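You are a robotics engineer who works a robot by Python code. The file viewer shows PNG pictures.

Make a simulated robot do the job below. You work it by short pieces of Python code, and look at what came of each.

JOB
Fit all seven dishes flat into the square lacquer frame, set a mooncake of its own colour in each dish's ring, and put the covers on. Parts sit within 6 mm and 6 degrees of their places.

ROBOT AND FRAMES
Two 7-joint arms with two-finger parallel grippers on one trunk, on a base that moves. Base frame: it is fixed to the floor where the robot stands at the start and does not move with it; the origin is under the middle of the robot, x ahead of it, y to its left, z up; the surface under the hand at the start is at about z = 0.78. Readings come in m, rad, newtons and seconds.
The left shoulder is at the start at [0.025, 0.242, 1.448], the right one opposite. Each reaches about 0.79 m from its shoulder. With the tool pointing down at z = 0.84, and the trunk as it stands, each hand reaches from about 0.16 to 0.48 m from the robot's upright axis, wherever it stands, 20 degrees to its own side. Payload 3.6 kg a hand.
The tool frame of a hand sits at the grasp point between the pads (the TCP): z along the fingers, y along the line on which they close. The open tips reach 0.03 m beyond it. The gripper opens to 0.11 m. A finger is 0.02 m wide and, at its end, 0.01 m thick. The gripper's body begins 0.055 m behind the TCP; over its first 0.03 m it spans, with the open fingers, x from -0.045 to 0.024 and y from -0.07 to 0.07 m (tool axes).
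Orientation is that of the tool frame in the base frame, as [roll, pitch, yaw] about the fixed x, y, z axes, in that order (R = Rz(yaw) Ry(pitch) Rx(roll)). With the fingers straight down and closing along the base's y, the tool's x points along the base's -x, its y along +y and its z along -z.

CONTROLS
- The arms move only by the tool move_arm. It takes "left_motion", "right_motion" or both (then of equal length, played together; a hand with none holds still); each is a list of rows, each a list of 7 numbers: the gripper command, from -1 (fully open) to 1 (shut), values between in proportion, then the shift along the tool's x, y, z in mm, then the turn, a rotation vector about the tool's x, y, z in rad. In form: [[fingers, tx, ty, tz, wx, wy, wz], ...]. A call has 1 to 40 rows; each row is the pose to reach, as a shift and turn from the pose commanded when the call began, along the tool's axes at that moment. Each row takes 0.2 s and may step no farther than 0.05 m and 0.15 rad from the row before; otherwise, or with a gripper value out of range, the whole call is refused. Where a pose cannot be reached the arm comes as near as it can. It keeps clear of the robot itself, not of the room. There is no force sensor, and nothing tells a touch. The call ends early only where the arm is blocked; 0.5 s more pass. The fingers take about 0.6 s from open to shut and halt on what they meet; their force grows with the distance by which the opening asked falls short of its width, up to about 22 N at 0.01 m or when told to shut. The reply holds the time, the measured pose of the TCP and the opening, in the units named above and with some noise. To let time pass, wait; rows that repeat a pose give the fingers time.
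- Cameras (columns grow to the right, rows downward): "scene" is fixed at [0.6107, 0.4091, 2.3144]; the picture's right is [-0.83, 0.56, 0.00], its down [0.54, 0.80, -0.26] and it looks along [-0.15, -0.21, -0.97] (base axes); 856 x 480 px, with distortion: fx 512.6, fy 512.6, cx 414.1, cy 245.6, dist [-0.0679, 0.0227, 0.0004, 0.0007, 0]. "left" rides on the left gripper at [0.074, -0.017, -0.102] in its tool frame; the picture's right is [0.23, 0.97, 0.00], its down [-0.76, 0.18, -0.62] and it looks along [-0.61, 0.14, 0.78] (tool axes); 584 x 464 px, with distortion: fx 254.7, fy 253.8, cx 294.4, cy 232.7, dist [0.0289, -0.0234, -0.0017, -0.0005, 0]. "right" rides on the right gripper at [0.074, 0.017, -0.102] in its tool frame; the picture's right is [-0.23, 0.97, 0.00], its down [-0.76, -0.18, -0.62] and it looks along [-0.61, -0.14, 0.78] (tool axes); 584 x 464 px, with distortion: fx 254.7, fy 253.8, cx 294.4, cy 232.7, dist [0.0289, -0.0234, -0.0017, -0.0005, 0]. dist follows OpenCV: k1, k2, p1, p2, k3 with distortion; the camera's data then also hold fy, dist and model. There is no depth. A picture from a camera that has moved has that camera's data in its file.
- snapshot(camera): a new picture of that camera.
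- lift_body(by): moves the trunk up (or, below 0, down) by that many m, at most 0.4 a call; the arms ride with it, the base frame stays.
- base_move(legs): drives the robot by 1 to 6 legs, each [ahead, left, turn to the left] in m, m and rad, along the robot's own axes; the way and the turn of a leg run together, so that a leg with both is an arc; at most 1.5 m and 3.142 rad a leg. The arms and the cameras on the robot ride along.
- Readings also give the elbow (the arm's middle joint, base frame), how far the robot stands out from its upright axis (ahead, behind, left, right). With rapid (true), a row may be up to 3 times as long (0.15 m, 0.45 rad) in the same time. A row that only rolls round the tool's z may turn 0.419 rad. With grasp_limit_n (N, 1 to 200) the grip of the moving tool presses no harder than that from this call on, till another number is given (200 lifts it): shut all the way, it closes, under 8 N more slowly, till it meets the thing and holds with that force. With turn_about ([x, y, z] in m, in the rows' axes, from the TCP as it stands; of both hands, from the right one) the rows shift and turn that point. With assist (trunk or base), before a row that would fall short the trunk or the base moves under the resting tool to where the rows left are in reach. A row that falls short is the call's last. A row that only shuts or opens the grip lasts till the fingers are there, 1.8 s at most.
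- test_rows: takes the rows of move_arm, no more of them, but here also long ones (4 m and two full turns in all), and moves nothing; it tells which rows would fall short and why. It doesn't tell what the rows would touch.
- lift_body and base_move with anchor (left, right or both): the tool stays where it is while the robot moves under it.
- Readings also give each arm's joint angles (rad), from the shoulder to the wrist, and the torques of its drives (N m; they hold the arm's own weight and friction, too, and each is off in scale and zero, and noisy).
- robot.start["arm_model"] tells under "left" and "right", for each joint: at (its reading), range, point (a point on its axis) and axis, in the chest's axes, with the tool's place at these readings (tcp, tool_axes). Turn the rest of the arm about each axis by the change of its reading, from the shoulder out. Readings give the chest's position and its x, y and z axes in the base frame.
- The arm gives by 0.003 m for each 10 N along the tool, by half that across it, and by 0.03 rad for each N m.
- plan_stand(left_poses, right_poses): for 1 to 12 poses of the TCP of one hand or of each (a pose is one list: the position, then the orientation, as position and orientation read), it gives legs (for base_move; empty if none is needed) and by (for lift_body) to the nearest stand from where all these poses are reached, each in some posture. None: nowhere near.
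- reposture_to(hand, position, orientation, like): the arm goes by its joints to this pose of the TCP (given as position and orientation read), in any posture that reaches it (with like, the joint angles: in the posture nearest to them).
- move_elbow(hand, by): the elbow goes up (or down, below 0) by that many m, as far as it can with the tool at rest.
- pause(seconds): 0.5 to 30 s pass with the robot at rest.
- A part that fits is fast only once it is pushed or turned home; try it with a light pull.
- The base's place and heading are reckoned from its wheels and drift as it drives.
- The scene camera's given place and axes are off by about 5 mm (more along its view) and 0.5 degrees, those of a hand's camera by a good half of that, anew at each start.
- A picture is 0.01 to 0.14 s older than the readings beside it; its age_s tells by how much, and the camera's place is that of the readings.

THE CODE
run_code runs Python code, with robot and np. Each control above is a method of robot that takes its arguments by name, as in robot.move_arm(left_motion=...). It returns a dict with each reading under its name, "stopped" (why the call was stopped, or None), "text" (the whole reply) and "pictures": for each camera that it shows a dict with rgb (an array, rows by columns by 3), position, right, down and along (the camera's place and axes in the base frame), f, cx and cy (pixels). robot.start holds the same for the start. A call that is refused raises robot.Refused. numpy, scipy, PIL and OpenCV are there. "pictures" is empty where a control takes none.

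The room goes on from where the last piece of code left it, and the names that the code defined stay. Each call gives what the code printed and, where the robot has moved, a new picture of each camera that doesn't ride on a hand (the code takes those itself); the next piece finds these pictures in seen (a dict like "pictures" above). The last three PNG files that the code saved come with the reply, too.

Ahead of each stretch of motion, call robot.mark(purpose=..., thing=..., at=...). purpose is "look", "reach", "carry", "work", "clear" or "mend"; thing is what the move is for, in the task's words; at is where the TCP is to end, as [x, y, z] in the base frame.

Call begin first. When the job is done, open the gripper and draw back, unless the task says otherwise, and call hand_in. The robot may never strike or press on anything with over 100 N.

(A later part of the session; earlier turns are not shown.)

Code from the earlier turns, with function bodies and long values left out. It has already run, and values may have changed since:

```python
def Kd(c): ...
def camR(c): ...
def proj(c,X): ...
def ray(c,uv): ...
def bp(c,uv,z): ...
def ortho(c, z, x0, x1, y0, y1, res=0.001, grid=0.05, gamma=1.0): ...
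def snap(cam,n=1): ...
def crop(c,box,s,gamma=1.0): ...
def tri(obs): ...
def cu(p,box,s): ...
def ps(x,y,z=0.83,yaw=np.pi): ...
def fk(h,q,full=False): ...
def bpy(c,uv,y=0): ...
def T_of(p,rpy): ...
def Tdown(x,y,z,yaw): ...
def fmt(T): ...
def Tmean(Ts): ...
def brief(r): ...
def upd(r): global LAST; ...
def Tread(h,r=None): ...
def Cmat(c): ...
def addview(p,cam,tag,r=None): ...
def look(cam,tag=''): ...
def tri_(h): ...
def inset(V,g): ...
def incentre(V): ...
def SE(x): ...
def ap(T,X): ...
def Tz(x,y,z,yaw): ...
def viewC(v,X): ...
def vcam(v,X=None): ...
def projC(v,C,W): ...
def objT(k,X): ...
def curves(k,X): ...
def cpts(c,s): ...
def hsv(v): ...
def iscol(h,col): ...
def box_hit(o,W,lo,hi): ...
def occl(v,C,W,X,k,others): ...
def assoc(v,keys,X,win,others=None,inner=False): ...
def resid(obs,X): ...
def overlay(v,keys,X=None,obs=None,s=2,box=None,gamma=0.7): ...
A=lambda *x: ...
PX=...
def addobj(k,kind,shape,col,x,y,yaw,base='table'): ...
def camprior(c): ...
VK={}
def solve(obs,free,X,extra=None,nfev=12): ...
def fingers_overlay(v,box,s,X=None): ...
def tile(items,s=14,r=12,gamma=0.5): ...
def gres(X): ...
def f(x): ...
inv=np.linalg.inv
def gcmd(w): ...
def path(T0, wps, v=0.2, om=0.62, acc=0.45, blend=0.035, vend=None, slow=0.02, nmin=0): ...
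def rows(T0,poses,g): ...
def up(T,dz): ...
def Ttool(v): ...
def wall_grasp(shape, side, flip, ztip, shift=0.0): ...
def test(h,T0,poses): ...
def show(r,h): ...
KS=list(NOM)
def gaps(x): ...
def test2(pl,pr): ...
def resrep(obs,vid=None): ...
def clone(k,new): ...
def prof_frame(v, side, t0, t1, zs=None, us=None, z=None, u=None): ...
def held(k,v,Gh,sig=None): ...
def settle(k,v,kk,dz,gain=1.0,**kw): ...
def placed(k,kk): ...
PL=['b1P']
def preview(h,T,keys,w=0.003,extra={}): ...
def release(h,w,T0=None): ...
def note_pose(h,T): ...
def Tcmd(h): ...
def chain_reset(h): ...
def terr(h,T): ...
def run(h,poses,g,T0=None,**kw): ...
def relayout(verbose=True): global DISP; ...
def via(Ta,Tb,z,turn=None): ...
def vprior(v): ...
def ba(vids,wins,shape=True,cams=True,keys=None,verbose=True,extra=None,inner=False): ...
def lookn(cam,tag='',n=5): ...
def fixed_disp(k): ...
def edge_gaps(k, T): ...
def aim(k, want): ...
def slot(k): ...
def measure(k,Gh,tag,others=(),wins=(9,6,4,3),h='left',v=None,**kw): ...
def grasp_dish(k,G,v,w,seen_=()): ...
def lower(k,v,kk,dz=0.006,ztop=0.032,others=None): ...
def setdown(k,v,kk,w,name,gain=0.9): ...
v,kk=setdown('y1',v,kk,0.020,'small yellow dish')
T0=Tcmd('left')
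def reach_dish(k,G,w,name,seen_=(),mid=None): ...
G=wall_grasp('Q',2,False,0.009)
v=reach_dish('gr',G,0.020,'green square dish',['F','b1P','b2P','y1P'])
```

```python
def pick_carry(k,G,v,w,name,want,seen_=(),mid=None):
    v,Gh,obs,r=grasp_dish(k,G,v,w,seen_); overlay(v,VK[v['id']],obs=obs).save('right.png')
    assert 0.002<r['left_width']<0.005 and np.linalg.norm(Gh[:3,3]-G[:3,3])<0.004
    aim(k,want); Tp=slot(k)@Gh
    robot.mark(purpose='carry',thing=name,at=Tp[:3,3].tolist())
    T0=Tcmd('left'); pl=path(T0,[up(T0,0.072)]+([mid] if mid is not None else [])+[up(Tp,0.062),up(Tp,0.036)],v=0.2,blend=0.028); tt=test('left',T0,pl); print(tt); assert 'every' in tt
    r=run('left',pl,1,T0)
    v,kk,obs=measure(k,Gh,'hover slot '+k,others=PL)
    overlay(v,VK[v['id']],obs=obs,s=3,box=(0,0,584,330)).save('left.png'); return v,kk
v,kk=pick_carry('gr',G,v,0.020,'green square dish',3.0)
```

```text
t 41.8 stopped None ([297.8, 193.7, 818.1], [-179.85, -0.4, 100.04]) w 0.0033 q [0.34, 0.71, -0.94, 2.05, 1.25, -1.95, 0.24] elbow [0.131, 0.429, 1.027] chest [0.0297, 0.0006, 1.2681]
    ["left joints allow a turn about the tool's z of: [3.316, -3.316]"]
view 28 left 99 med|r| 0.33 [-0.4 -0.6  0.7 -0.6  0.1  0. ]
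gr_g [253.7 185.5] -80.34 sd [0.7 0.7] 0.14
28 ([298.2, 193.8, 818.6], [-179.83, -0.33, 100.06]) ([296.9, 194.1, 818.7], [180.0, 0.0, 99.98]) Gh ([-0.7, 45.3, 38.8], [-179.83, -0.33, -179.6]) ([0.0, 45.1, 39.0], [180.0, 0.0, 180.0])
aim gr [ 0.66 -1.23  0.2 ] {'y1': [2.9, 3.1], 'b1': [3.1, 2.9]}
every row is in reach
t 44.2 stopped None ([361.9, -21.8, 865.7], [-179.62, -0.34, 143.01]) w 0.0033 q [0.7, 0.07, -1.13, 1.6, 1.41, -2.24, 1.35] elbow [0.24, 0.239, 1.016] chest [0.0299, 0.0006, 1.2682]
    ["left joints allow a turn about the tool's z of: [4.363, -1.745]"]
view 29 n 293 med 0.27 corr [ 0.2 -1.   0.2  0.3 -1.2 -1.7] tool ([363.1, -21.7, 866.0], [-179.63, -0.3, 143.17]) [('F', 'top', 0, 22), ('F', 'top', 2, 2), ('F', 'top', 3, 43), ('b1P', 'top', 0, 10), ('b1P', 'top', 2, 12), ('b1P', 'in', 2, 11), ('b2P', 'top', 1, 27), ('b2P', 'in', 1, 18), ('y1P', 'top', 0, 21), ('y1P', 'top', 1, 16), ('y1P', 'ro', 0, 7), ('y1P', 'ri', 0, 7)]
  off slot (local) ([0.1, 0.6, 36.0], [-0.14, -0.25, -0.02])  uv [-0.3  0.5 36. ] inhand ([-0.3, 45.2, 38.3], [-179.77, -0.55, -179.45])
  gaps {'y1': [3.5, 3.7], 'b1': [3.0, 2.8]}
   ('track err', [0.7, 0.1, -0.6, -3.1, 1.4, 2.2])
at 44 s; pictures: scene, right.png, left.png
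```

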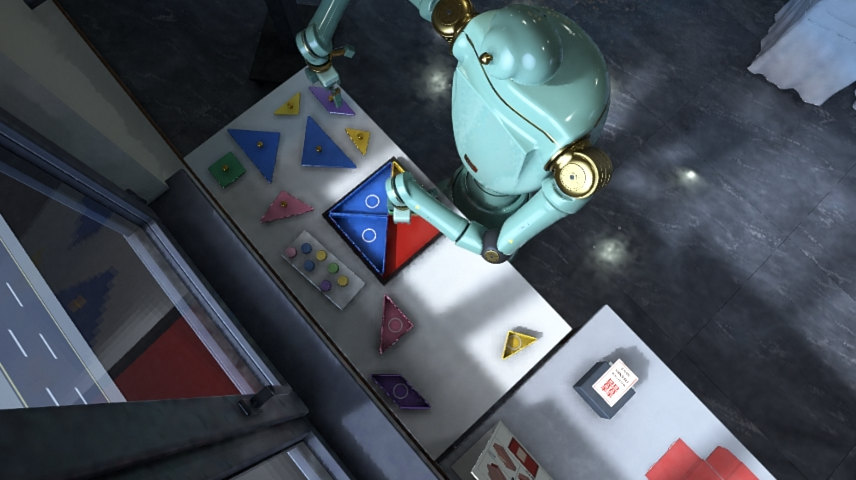

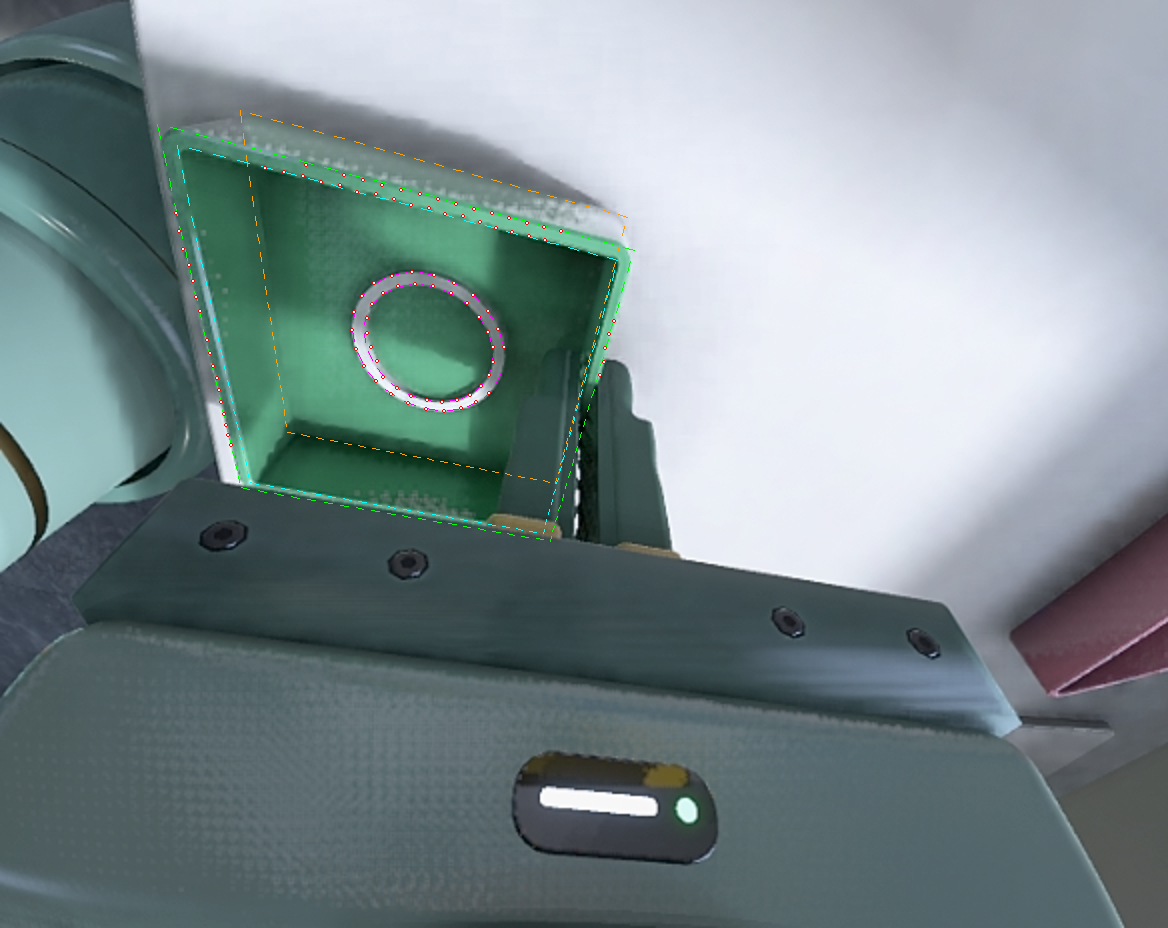

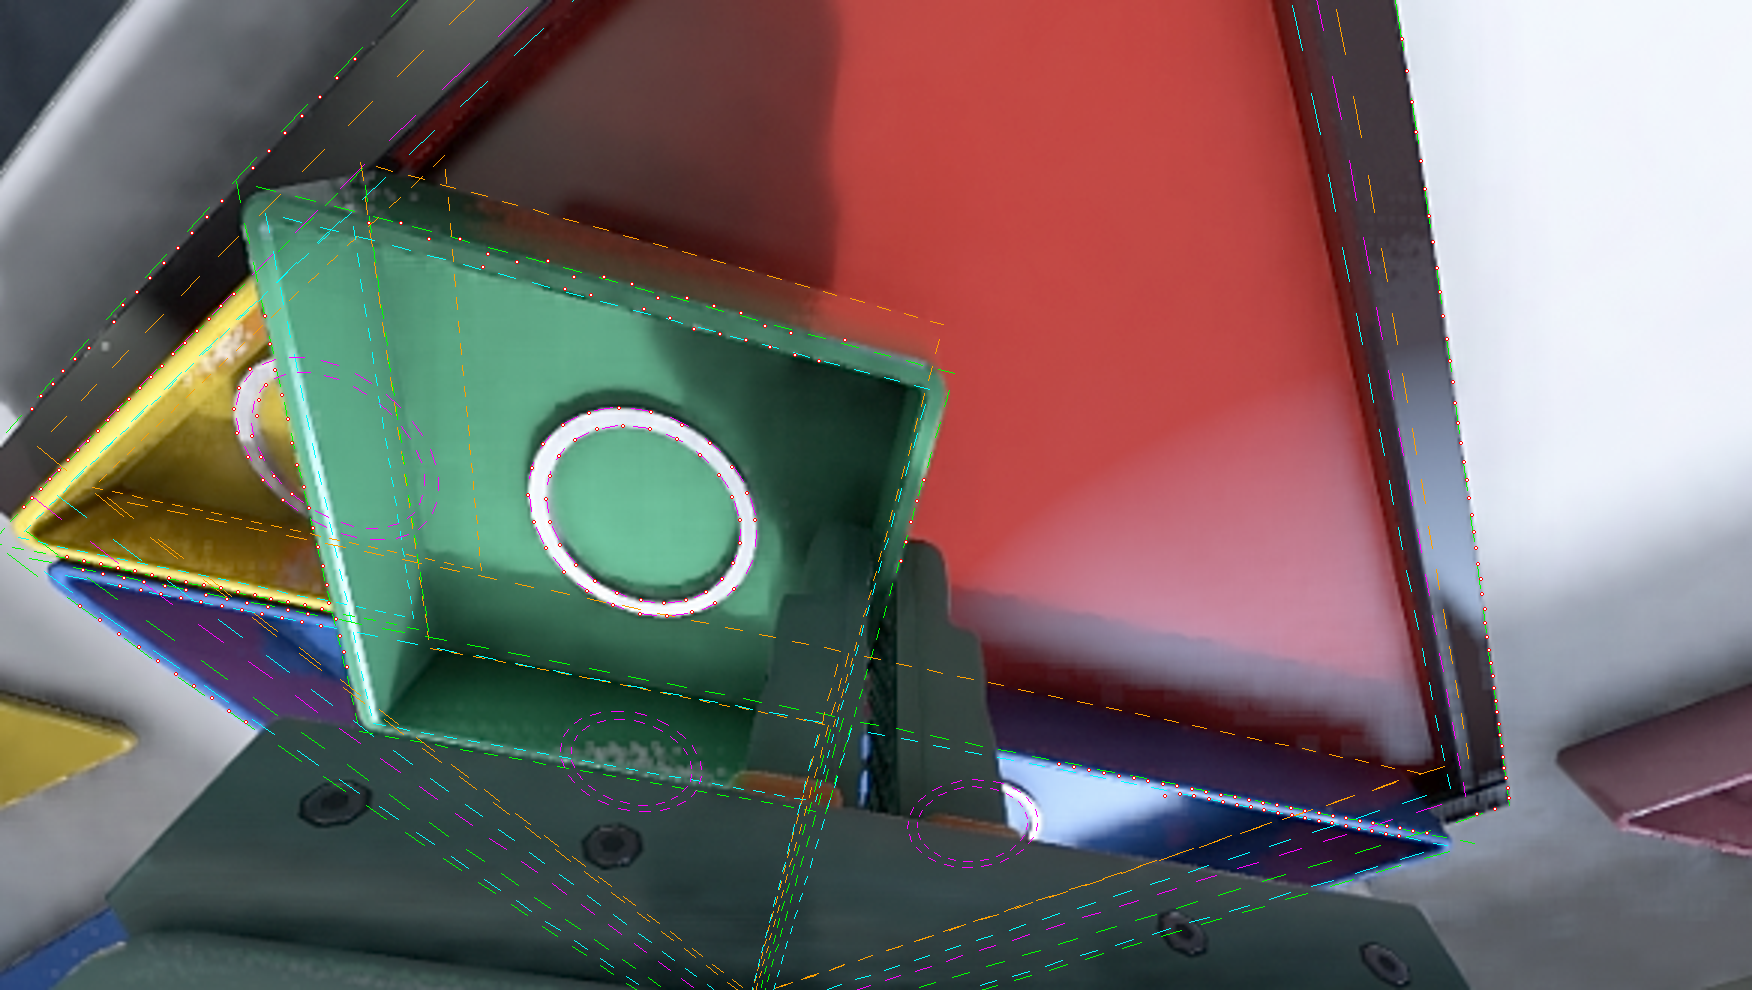

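```python
v,kk=lower('gr',v,kk)
D=inv(slot('gr'))@objT(kk,PX); assert np.linalg.norm(D[:2,3])<0.0025 and abs(D[2,3]-0.006)<0.003
aim('gr',1.6); v,kk=setdown('gr',v,kk,0.020,'green square dish')
```

```text
t 45.6 stopped None ([361.7, -22.4, 835.8], [179.97, -0.63, 142.95]) w 0.0033 q [0.67, 0.06, -1.15, 1.52, 1.3, -2.13, 1.25] elbow [0.232, 0.235, 1.017] chest [0.0299, 0.0004, 1.2682]
    ["left joints allow a turn about the tool's z of: [4.189, -1.92]"]
view 30 n 255 med 0.26 corr [ 0.4 -1.  -0.3 -0.2 -0.8 -1.6] tool ([362.4, -22.5, 836.4], [-179.88, -0.8, 143.14]) [('F', 'top', 0, 15), ('F', 'top', 2, 2), ('F', 'top', 3, 43), ('b1P', 'top', 0, 7), ('b1P', 'top', 2, 10), ('b1P', 'in', 2, 10), ('b2P', 'top', 1, 5), ('b2P', 'in', 1, 2), ('y1P', 'top', 0, 12), ('y1P', 'top', 1, 14), ('y1P', 'in', 2, 10), ('y1P', 'ro', 0, 13), ('y1P', 'ri', 0, 15)]
  off slot (local) ([-0.2, -0.3, 6.2], [0.09, 0.15, 0.01])  uv [ 0.1 -0.4  6.2] inhand ([-0.2, 45.2, 38.4], [-179.79, -0.65, -179.51])
  gaps {'y1': [2.6, 2.8], 'b1': [3.3, 3.1]}
   ('track err', [0.4, -0.2, -0.2, 0.9, 3.7, 1.3])
aim gr [ 2.64 -1.22  0.2 ] {'y1': [1.5, 1.7], 'b1': [1.7, 1.5]}
t 46.5 stopped None ([362.6, -24.5, 831.3], [-179.97, -0.63, 142.95]) w 0.0033 q [0.67, 0.05, -1.16, 1.5, 1.28, -2.1, 1.22] elbow [0.234, 0.234, 1.011] chest [0.0298, 0.0004, 1.2682]
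    ["left joints allow a turn about the tool's z of: [4.189, -1.92]"]
view 31 n 251 med 0.26 corr [ 0.6 -1.  -0.2  0.5 -0.5 -0.8] tool ([362.9, -24.2, 830.7], [-179.79, -0.72, 143.11]) [('F', 'top', 0, 13), ('F', 'top', 2, 2), ('F', 'top', 3, 43), ('b1P', 'top', 0, 6), ('b1P', 'top', 2, 9), ('b1P', 'in', 2, 9), ('b2P', 'top', 1, 5), ('b2P', 'in', 1, 3), ('y1P', 'top', 0, 10), ('y1P', 'top', 1, 12), ('y1P', 'in', 2, 16), ('y1P', 'ro', 0, 13), ('y1P', 'ri', 0, 15)]
  off slot (local) ([-0.2, 0.1, 0.7], [-0.03, 0.04, 0.19])  uv [-0.2 -0.1  0.7] inhand ([0.0, 45.1, 38.4], [-179.82, -0.68, -179.72])
  gaps {'y1': [1.4, 1.9], 'b1': [1.8, 1.9]}
   ('track err', [0.3, -0.2, 0.1, 1.6, 4.5, 1.0])
t 47.0 stopped None ([362.2, -24.2, 831.0], [-179.97, -0.63, 142.95]) w 0.0199 q [0.67, 0.06, -1.16, 1.5, 1.28, -2.1, 1.22] elbow [0.231, 0.233, 1.014] chest [0.0298, 0.0004, 1.2682]
    ["left joints allow a turn about the tool's z of: [4.189, -1.92]"]
view 32 left 276 med|r| 0.34 [ 0.2 -0.8 -0.1  1.9  0.7 -1. ]
grP [335.6 -60.3] -36.85 sd [0.1 0.1] 0.12
final gr [ 2.6 -1.4] {'y1': [1.1, 2.0], 'b1': [1.5, 2.0]}
at 47 s; pictures: scene, left.png
```

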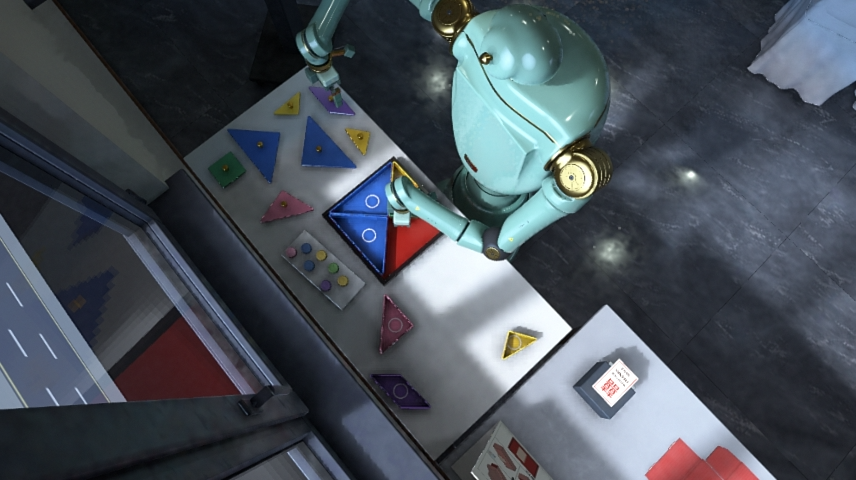

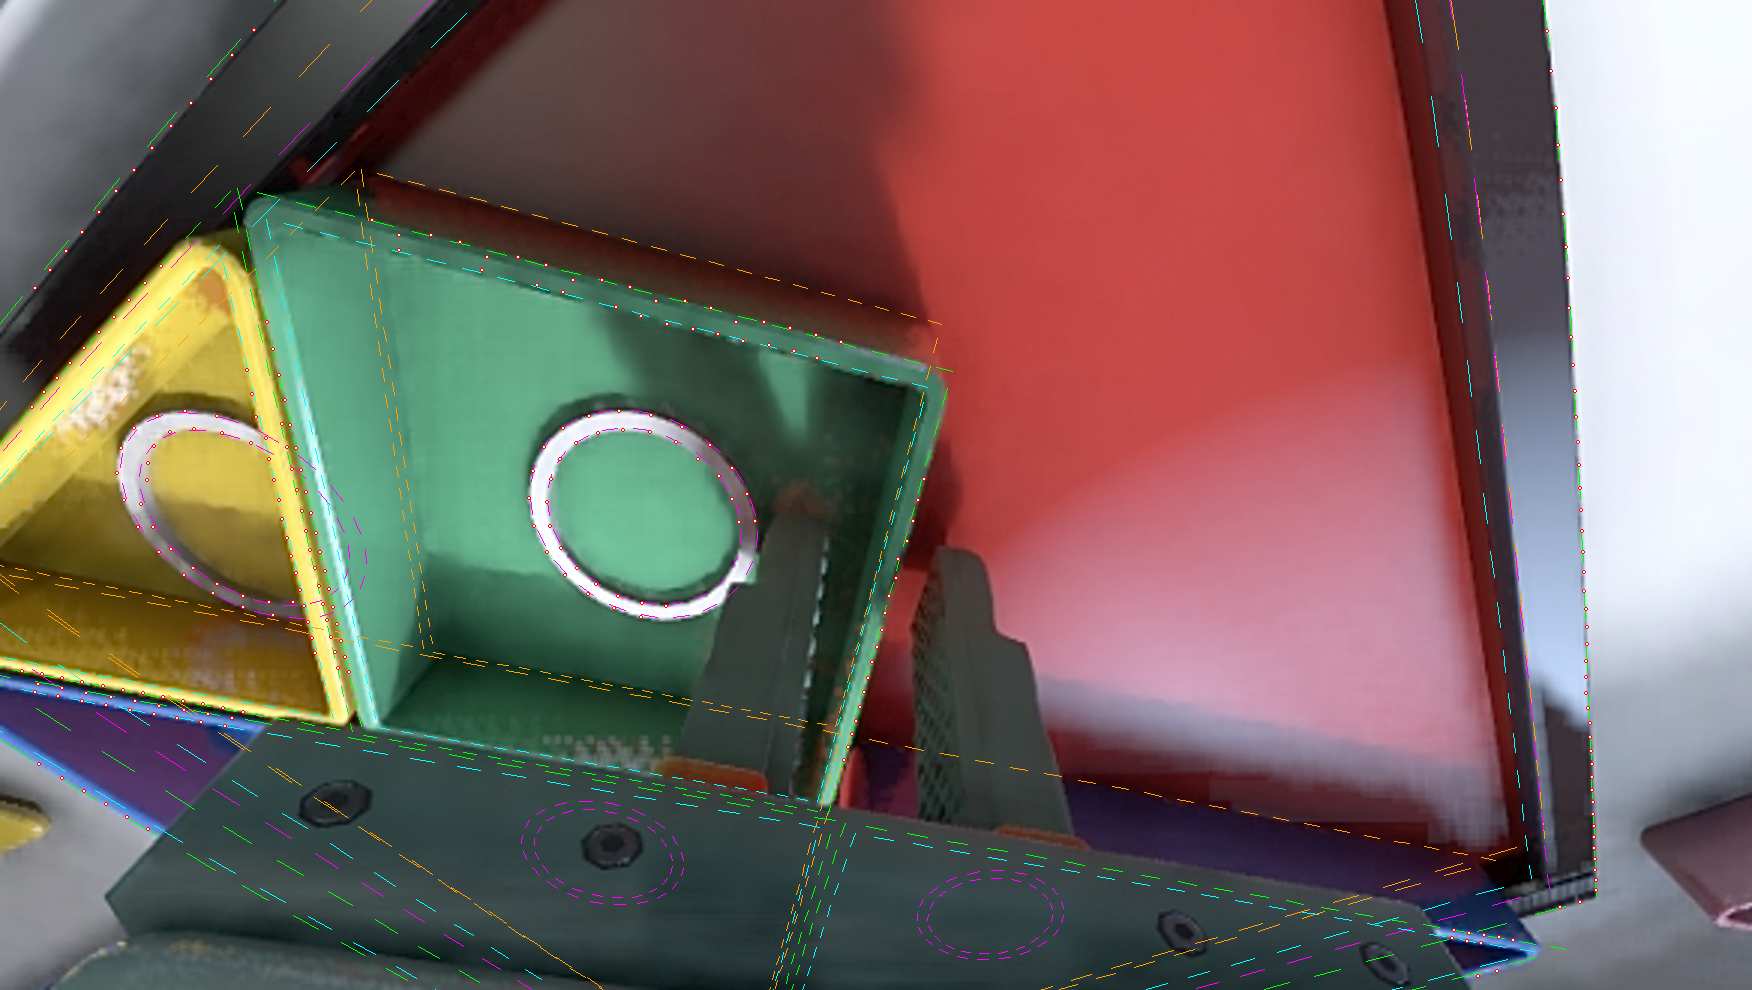

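```python
G=wall_grasp('S',0,False,0.009); aim('y2',3.0); T0=Tcmd('left'); Tg=objT('y2',PX)@G; Tp=slot('y2')@G
tt=test('left',T0,[up(T0,.05),via(T0,Tg,0.88),up(Tg,.045),Tg,up(Tg,.06),via(Tg,Tp,0.89),up(Tp,.05),Tp]); print(fmt(Tg),fmt(Tp),tt); assert 'every' in tt
v=reach_dish('y2',G,0.020,'second small yellow dish')
```

```text
aim y2 [ 0.42 -1.06  0.37] {'b2': [2.8, 3.2], 'gr': [3.2, 2.8]}
([308.1, 499.2, 818.7], [180.0, 0.0, 174.53]) ([393.3, 14.7, 830.7], [-180.0, 0.0, -172.19]) every row is in reach
16 every row is in reach
t 50.6 stopped None ([307.2, 499.7, 858.9], [-179.79, 0.29, 174.35]) w 0.0199 q [-0.15, 1.4, -0.34, 1.78, 1.6, -1.24, 0.55] elbow [0.063, 0.548, 1.197] chest [0.0299, 0.0006, 1.2677]
    ["left joints allow a turn about the tool's z of: [3.491, -2.443]"]
33 ([308.2, 500.2, 859.4], [-179.83, 0.22, 174.34]) ([308.1, 499.2, 818.7], [180.0, 0.0, 174.53])
view 33 left 91 med|r| 0.18 [-0.3 -0.6 -0.7 -0.4  0.4  0.3]
y2 [307.5 479.9] 174.95 sd [0.7 0.7] 0.15
moved [1.2 0.7 0.4]
at 51 s; pictures: scene, left.png
```

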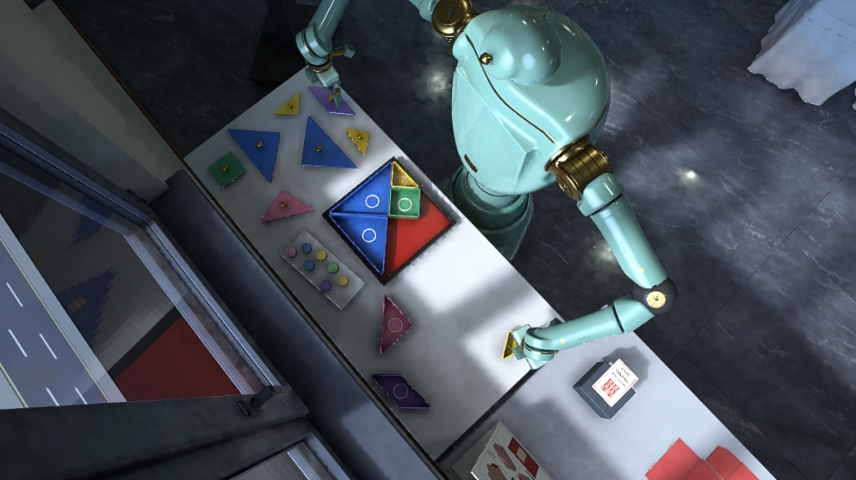

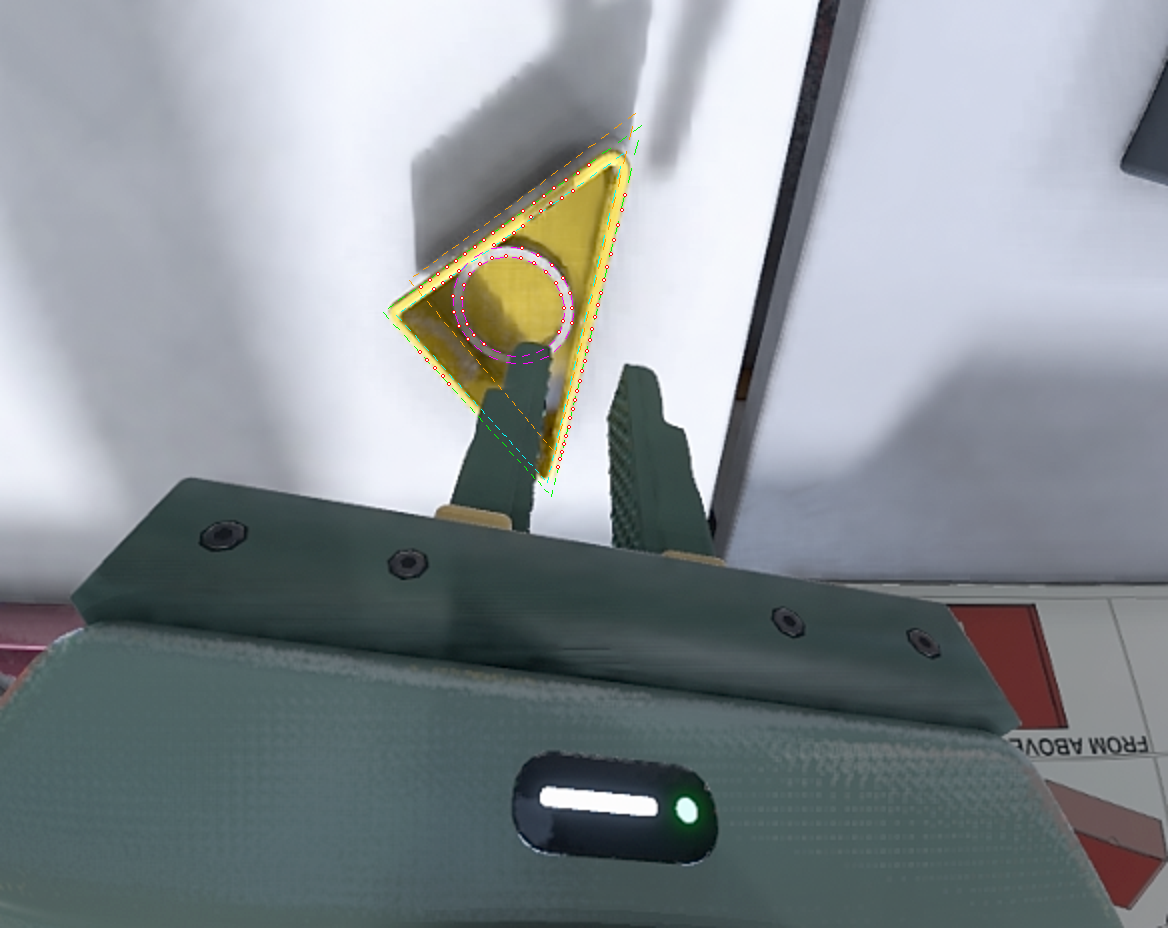

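```python
v,kk=pick_carry('y2',G,v,0.020,'second small yellow dish',3.0)
```

```text
t 52.3 stopped None ([308.5, 499.4, 820.1], [179.91, -0.29, 175.04]) w 0.0028 q [-0.07, 1.24, -0.39, 1.67, 1.51, -1.29, 0.52] elbow [0.06, 0.534, 1.155] chest [0.0298, 0.0007, 1.2677]
    ["left joints allow a turn about the tool's z of: [3.491, -2.443]"]
view 34 left 70 med|r| 0.19 [ 0.2 -0.1 -0.1 -0.3  0.4  0.3]
y2_g [307.  479.5] 175.2 sd [0.7 0.7] 0.15
34 ([308.8, 499.3, 819.9], [179.93, -0.33, 175.11]) ([309.2, 499.9, 818.7], [180.0, 0.0, 174.95]) Gh ([-0.1, -19.9, 40.2], [179.93, -0.33, -0.08]) ([0.0, -20.1, 39.0], [180.0, 0.0, 0.0])
aim y2 [ 0.42 -1.06  0.37] {'b2': [2.8, 3.2], 'gr': [3.2, 2.8]}
every row is in reach
t 56.3 stopped None ([392.2, 12.7, 865.9], [179.91, -0.23, -172.69]) w 0.0028 q [0.71, 0.14, -1.07, 1.59, 1.42, -2.22, 2.01] elbow [0.25, 0.261, 1.022] chest [0.03, 0.0004, 1.2681]
    ["left joints allow a turn about the tool's z of: [5.061, -1.047]"]
view 35 n 377 med 0.31 corr [ 0.4  0.4  1.1  1.3 -1.1  3.7] tool ([393.1, 13.0, 866.6], [179.8, -0.41, -172.82]) [('F', 'top', 3, 38), ('b1P', 'top', 0, 8), ('b1P', 'top', 1, 37), ('b1P', 'top', 2, 17), ('b1P', 'in', 2, 17), ('b1P', 'ro', 0, 24), ('b1P', 'ri', 0, 24), ('b2P', 'top', 2, 35), ('b2P', 'in', 2, 28), ('b2P', 'ro', 0, 12), ('b2P', 'ri', 0, 15), ('grP', 'top', 1, 18), ('grP', 'top', 2, 11), ('grP', 'top', 3, 2), ('grP', 'ro', 0, 14), ('grP', 'ri', 0, 14)]
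  off slot (local) ([1.1, 1.4, 34.9], [0.4, -0.16, -0.41])  uv [ 1.4 -1.1 34.9] inhand ([-0.5, -19.7, 40.1], [179.39, -0.25, -0.21])
  gaps {'b2': [2.7, 2.6], 'gr': [1.9, 0.8]}
   ('track err', [-0.3, -1.3, -1.2, 2.0, 1.6, -9.2])
at 56 s; pictures: scene, right.png, left.png
```

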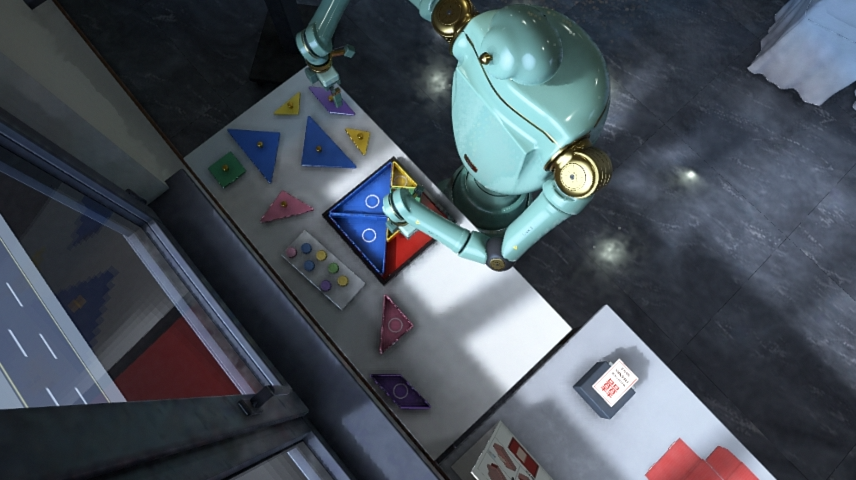

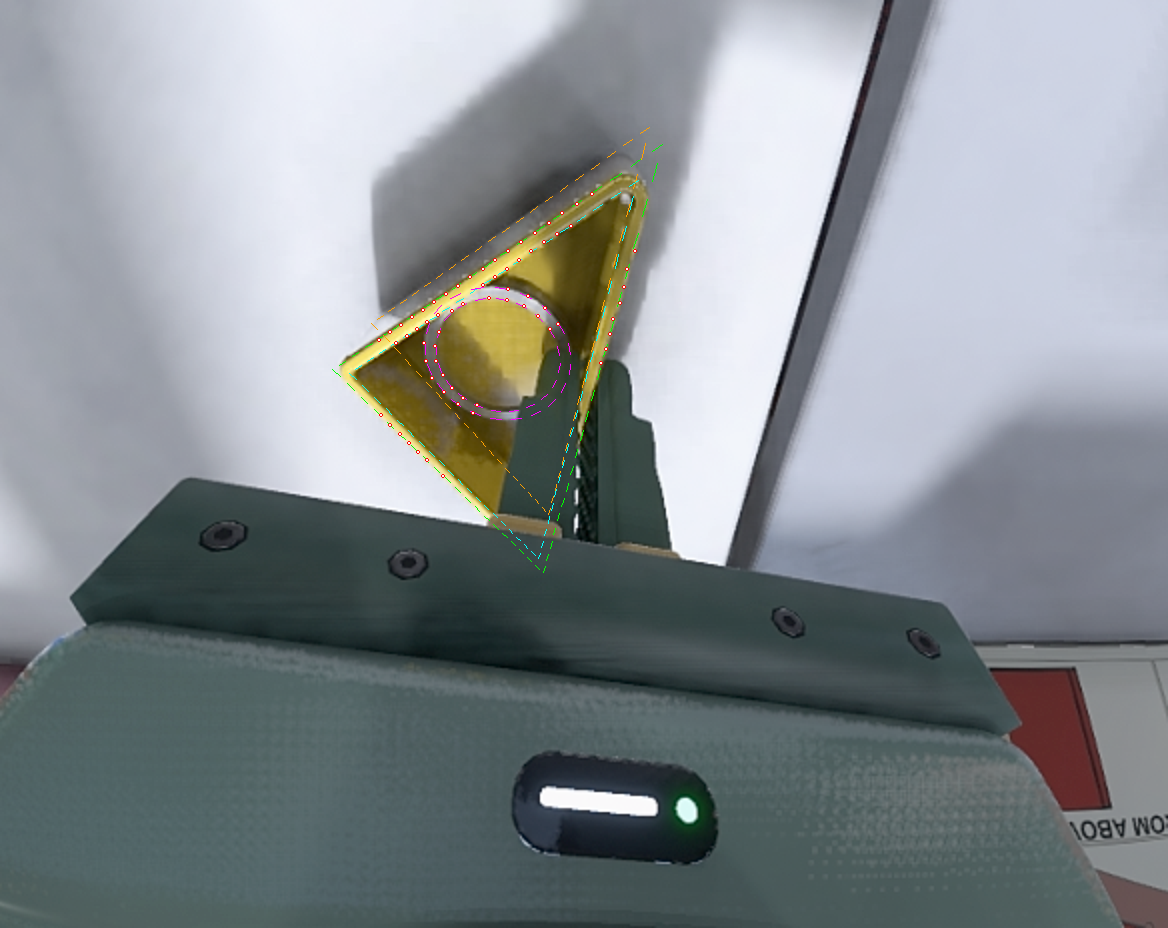

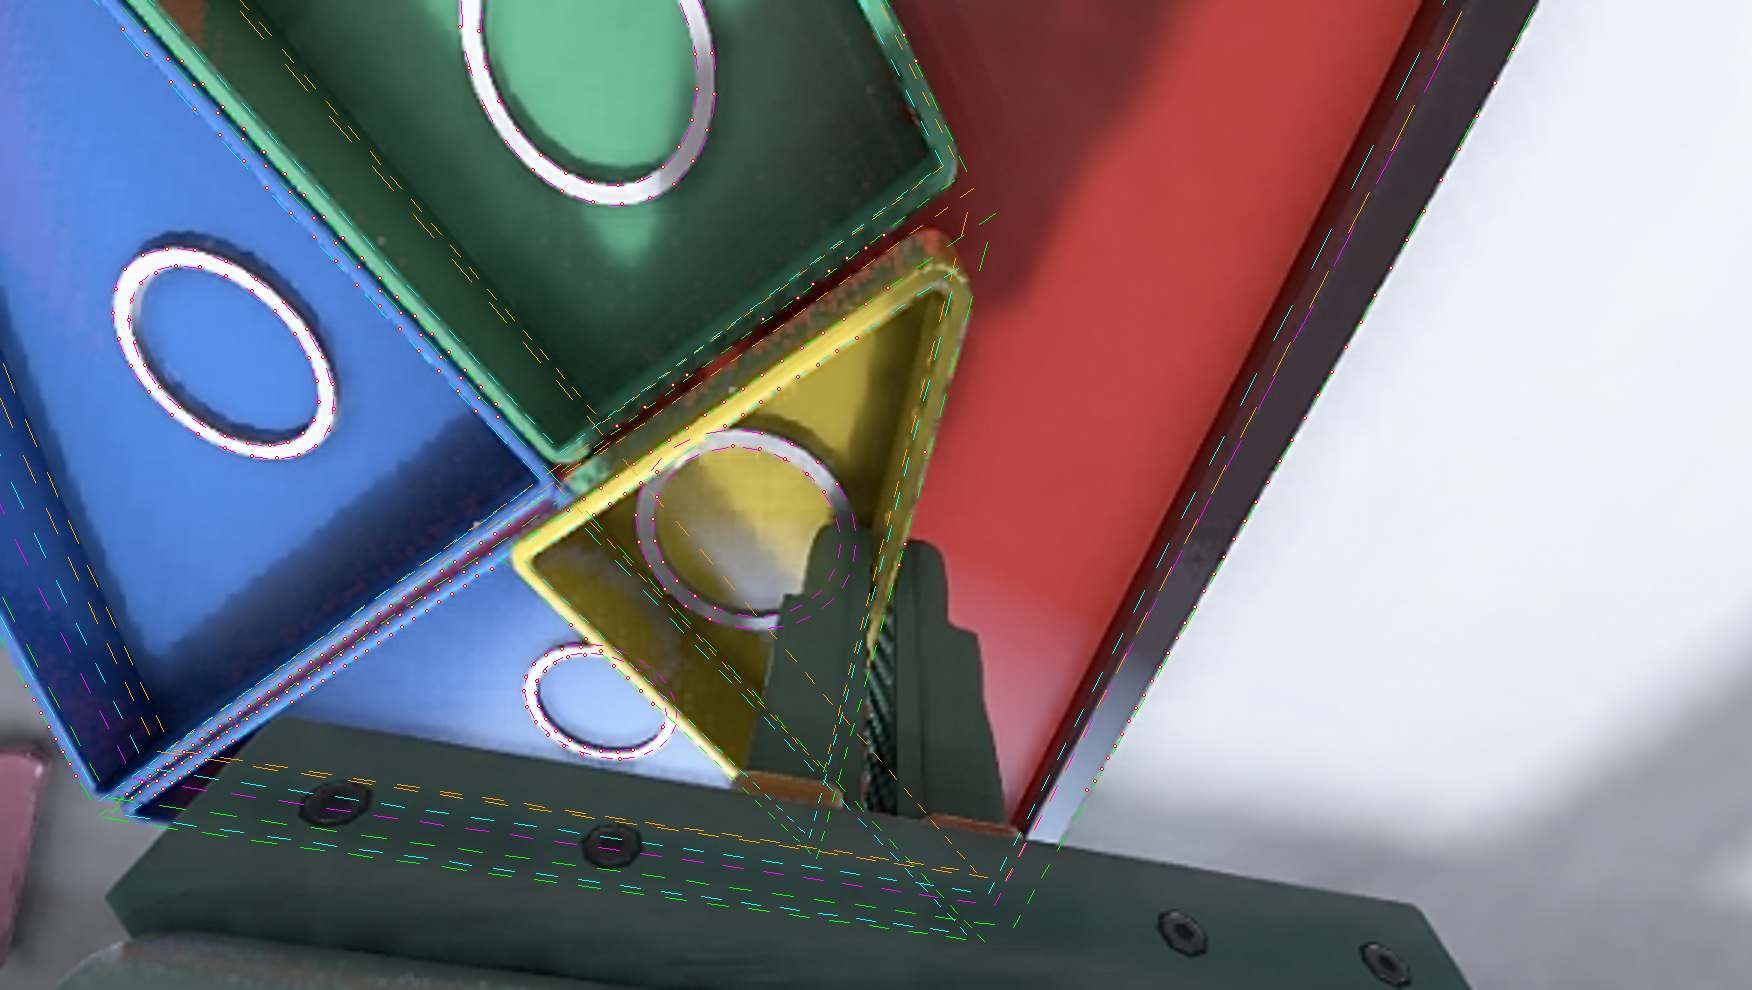

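```python
def refine(vids,shape=False,wins=(3,3)):
    ba(vids,wins,shape=shape,cams=shape,verbose=False,extra=gres if shape else None)
    print('F',(PX['F']*[1000,1000,57.296]).round(2))
    for k in KS:
        if k+'P' in PL: print(' ',k,fixed_disp(k).round(1),{j:g.round(1).tolist() for j,g in edge_gaps(k,objT(k+'P',PX)).items()})
FV=[0,1,4,7,12,13,16,17,18,19,23,24,26,29,30,32,35]
refine(FV); aim('y2',3.0)
v,kk=lower('y2',v,kk)
D=inv(slot('y2'))@objT(kk,PX); assert np.linalg.norm(D[:2,3])<0.0025 and abs(D[2,3]-0.006)<0.003
aim('y2',1.7); v,kk=setdown('y2',v,kk,0.020,'second small yellow dish')
```

```text
F [402.69 -48.65 -82.58]
  b1 [0.9 1.1] {'b2': [1.6, 2.3], 'gr': [2.1, 1.3], 'y1': [2.0, 2.6], 'wall10': [1.9, 3.2]}
  b2 [0.4 1.7] {'b1': [2.3, 1.6], 'wall01': [1.6, 1.8]}
  y1 [ 3.4 -2.1] {'b1': [2.6, 2.0], 'gr': [2.3, 0.9], 'wall0-1': [1.6, 1.1]}
  gr [ 3.2 -1.8] {'y1': [0.9, 2.3], 'b1': [1.3, 2.1]}
aim y2 [ 1.25 -1.23  0.43] {'b2': [2.7, 3.3], 'gr': [3.3, 2.7]}
t 57.7 stopped None ([393.5, 14.0, 838.5], [179.85, -0.34, -172.17]) w 0.0028 q [0.69, 0.13, -1.08, 1.51, 1.31, -2.1, 1.91] elbow [0.24, 0.26, 1.02] chest [0.0299, 0.0004, 1.2681]
    ["left joints allow a turn about the tool's z of: [4.887, -1.222]"]
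view 36 n 333 med 0.17 corr [ 0.8 -0.1 -1.1 -0.1  0.6  2.1] tool ([394.4, 14.1, 838.3], [179.76, -0.39, -172.15]) [('F', 'top', 3, 34), ('b1P', 'top', 1, 37), ('b1P', 'top', 2, 15), ('b1P', 'in', 2, 14), ('b1P', 'ro', 0, 18), ('b1P', 'ri', 0, 20), ('b2P', 'top', 2, 36), ('b2P', 'in', 2, 27), ('b2P', 'ro', 0, 8), ('b2P', 'ri', 0, 9), ('grP', 'top', 1, 18), ('grP', 'ro', 0, 13), ('grP', 'ri', 0, 13)]
  off slot (local) ([-0.7, -0.0, 6.6], [0.63, -0.17, 0.13])  uv [-0.   0.7  6.6] inhand ([-0.5, -19.6, 40.2], [179.12, -0.22, -0.13])
  gaps {'b2': [2.2, 3.0], 'gr': [3.6, 3.3]}
   ('track err', [-0.2, -0.7, -0.4, -3.9, 2.4, -2.2])
aim y2 [ 3.09 -1.21  0.43] {'b2': [1.4, 2.0], 'gr': [2.0, 1.4]}
t 58.5 stopped None ([394.8, 13.7, 832.7], [179.05, -0.4, -172.29]) w 0.0028 q [0.69, 0.12, -1.08, 1.48, 1.29, -2.09, 1.9] elbow [0.24, 0.254, 1.017] chest [0.0299, 0.0005, 1.2681]
    ["left joints allow a turn about the tool's z of: [4.887, -1.222]"]
view 37 n 332 med 0.23 corr [ 1.  -0.2 -1.5  0.2  1.2  0.4] tool ([394.3, 13.2, 832.5], [178.92, -0.42, -172.08]) [('F', 'top', 3, 34), ('b1P', 'top', 1, 33), ('b1P', 'top', 2, 14), ('b1P', 'in', 2, 13), ('b1P', 'ro', 0, 16), ('b1P', 'ri', 0, 16), ('b2P', 'top', 1, 7), ('b2P', 'top', 2, 30), ('b2P', 'in', 2, 25), ('b2P', 'ro', 0, 7), ('b2P', 'ri', 0, 7), ('grP', 'top', 1, 16), ('grP', 'top', 2, 18), ('grP', 'ro', 0, 13), ('grP', 'ri', 0, 13)]
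  off slot (local) ([-0.4, -1.6, 0.6], [-0.15, -0.2, 0.19])  uv [-1.6  0.4  0.6] inhand ([-0.5, -19.5, 40.1], [179.07, -0.22, -0.12])
  gaps {'b2': [2.2, 3.0], 'gr': [3.2, 2.9]}
   ('track err', [0.1, 0.5, -0.1, -0.8, 6.0, 1.2])
t 59.1 stopped None ([395.0, 13.4, 832.3], [178.65, -0.06, -172.12]) w 0.0197 q [0.69, 0.12, -1.09, 1.48, 1.29, -2.1, 1.91] elbow [0.239, 0.25, 1.015] chest [0.0299, 0.0004, 1.2681]
    ["left joints allow a turn about the tool's z of: [4.887, -1.222]"]
view 38 left 317 med|r| 0.25 [-0.4  0.  -0.5 -0.3  1.4 -0.1]
y2P [396.5  -6. ] -172.09 sd [0.1 0.1] 0.13
final y2 [ 1.4 -0.6] {'b2': [2.2, 2.8], 'gr': [3.6, 3.1]}
at 59 s; pictures: scene, left.png
```

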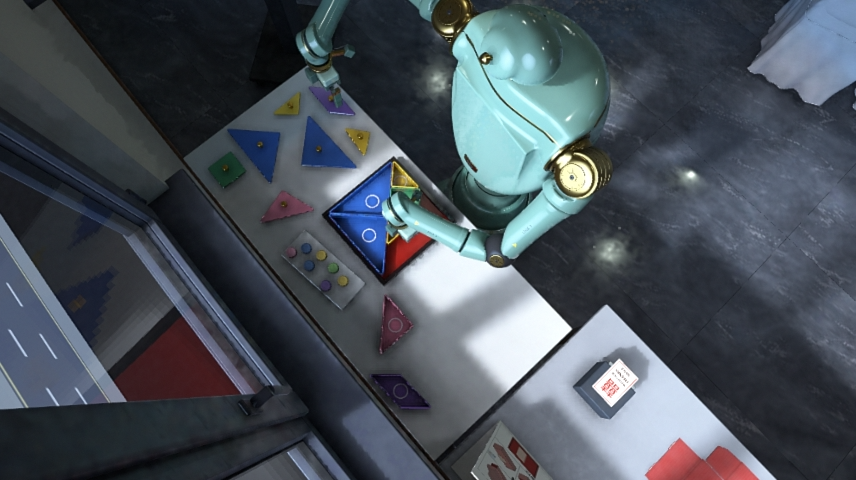

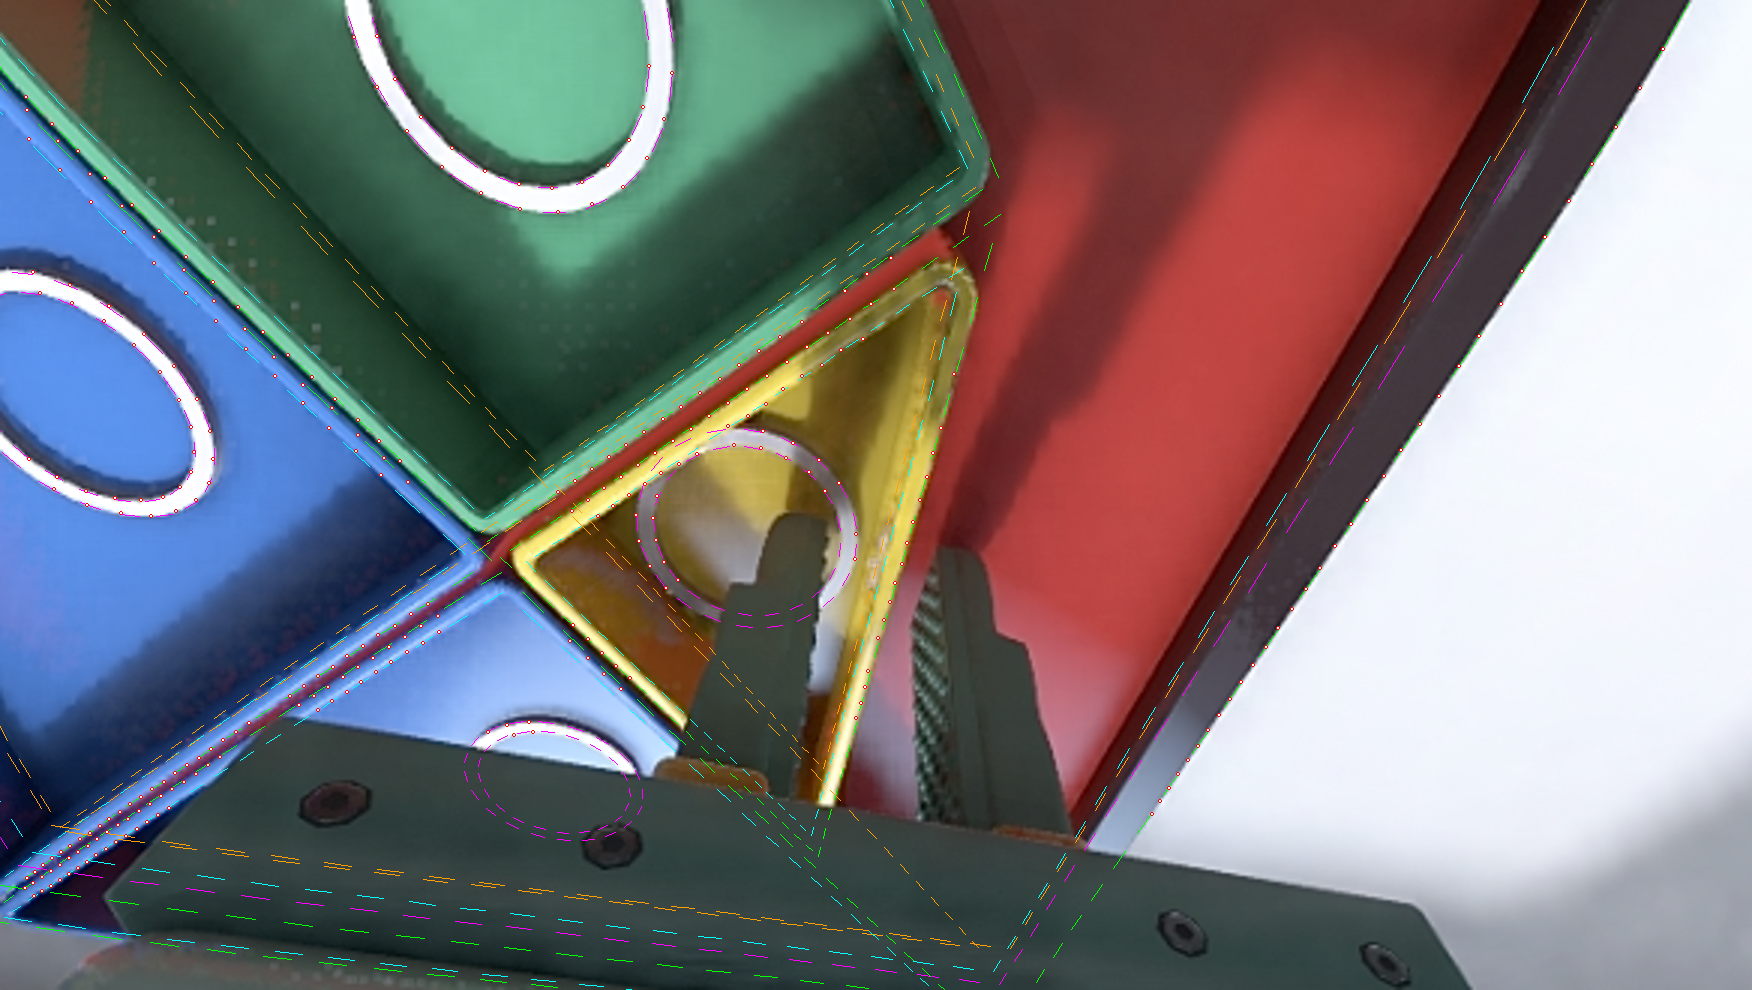

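```python
G=wall_grasp('M',1,False,0.0135); aim('pk',{'*':2.6,'gr':3.0}); T0=Tcmd('left'); Tg=objT('pk',PX)@G; Tp=slot('pk')@G
tt=test('left',T0,[up(T0,.05),via(T0,Tg,0.88),up(Tg,.045),Tg,up(Tg,.06),via(Tg,Tp,0.89),up(Tp,.05),Tp]); print(fmt(Tg),fmt(Tp),tt); assert 'every' in tt
v=reach_dish('pk',G,0.020,'pink dish',['pu'])
```

```text
aim pk [-0.64 -0.76  0.16] {'gr': [3.6, 2.7], 'wall0-1': [2.5, 2.9], 'wall-10': [2.5, 2.9]}
([569.1, 272.9, 823.2], [180.0, 0.0, -172.85]) ([296.5, 70.7, 835.2], [180.0, 0.0, -172.42]) every row is in reach
11 every row is in reach
t 61.9 stopped None ([568.4, 273.7, 866.1], [179.85, 0.06, -172.86]) w 0.0197 q [0.93, 0.38, -0.74, 0.96, 1.35, -1.87, 1.02] elbow [0.287, 0.34, 1.087] chest [0.0298, 0.0006, 1.2684]
    ["left joints allow a turn about the tool's z of: [4.014, -2.967]"]
39 ([568.7, 273.0, 866.3], [179.77, -0.02, -172.8]) ([569.1, 272.9, 823.2], [180.0, 0.0, -172.85])
view 39 left 171 med|r| 0.22 [ 1.3  0.8  0.5 -1.   1.2  2. ]
pk [575.4 230.6] 52.58 sd [0.3 0.5] 0.11
moved [ 0.9 -0.2  0.4]
at 62 s; pictures: scene, left.png
```

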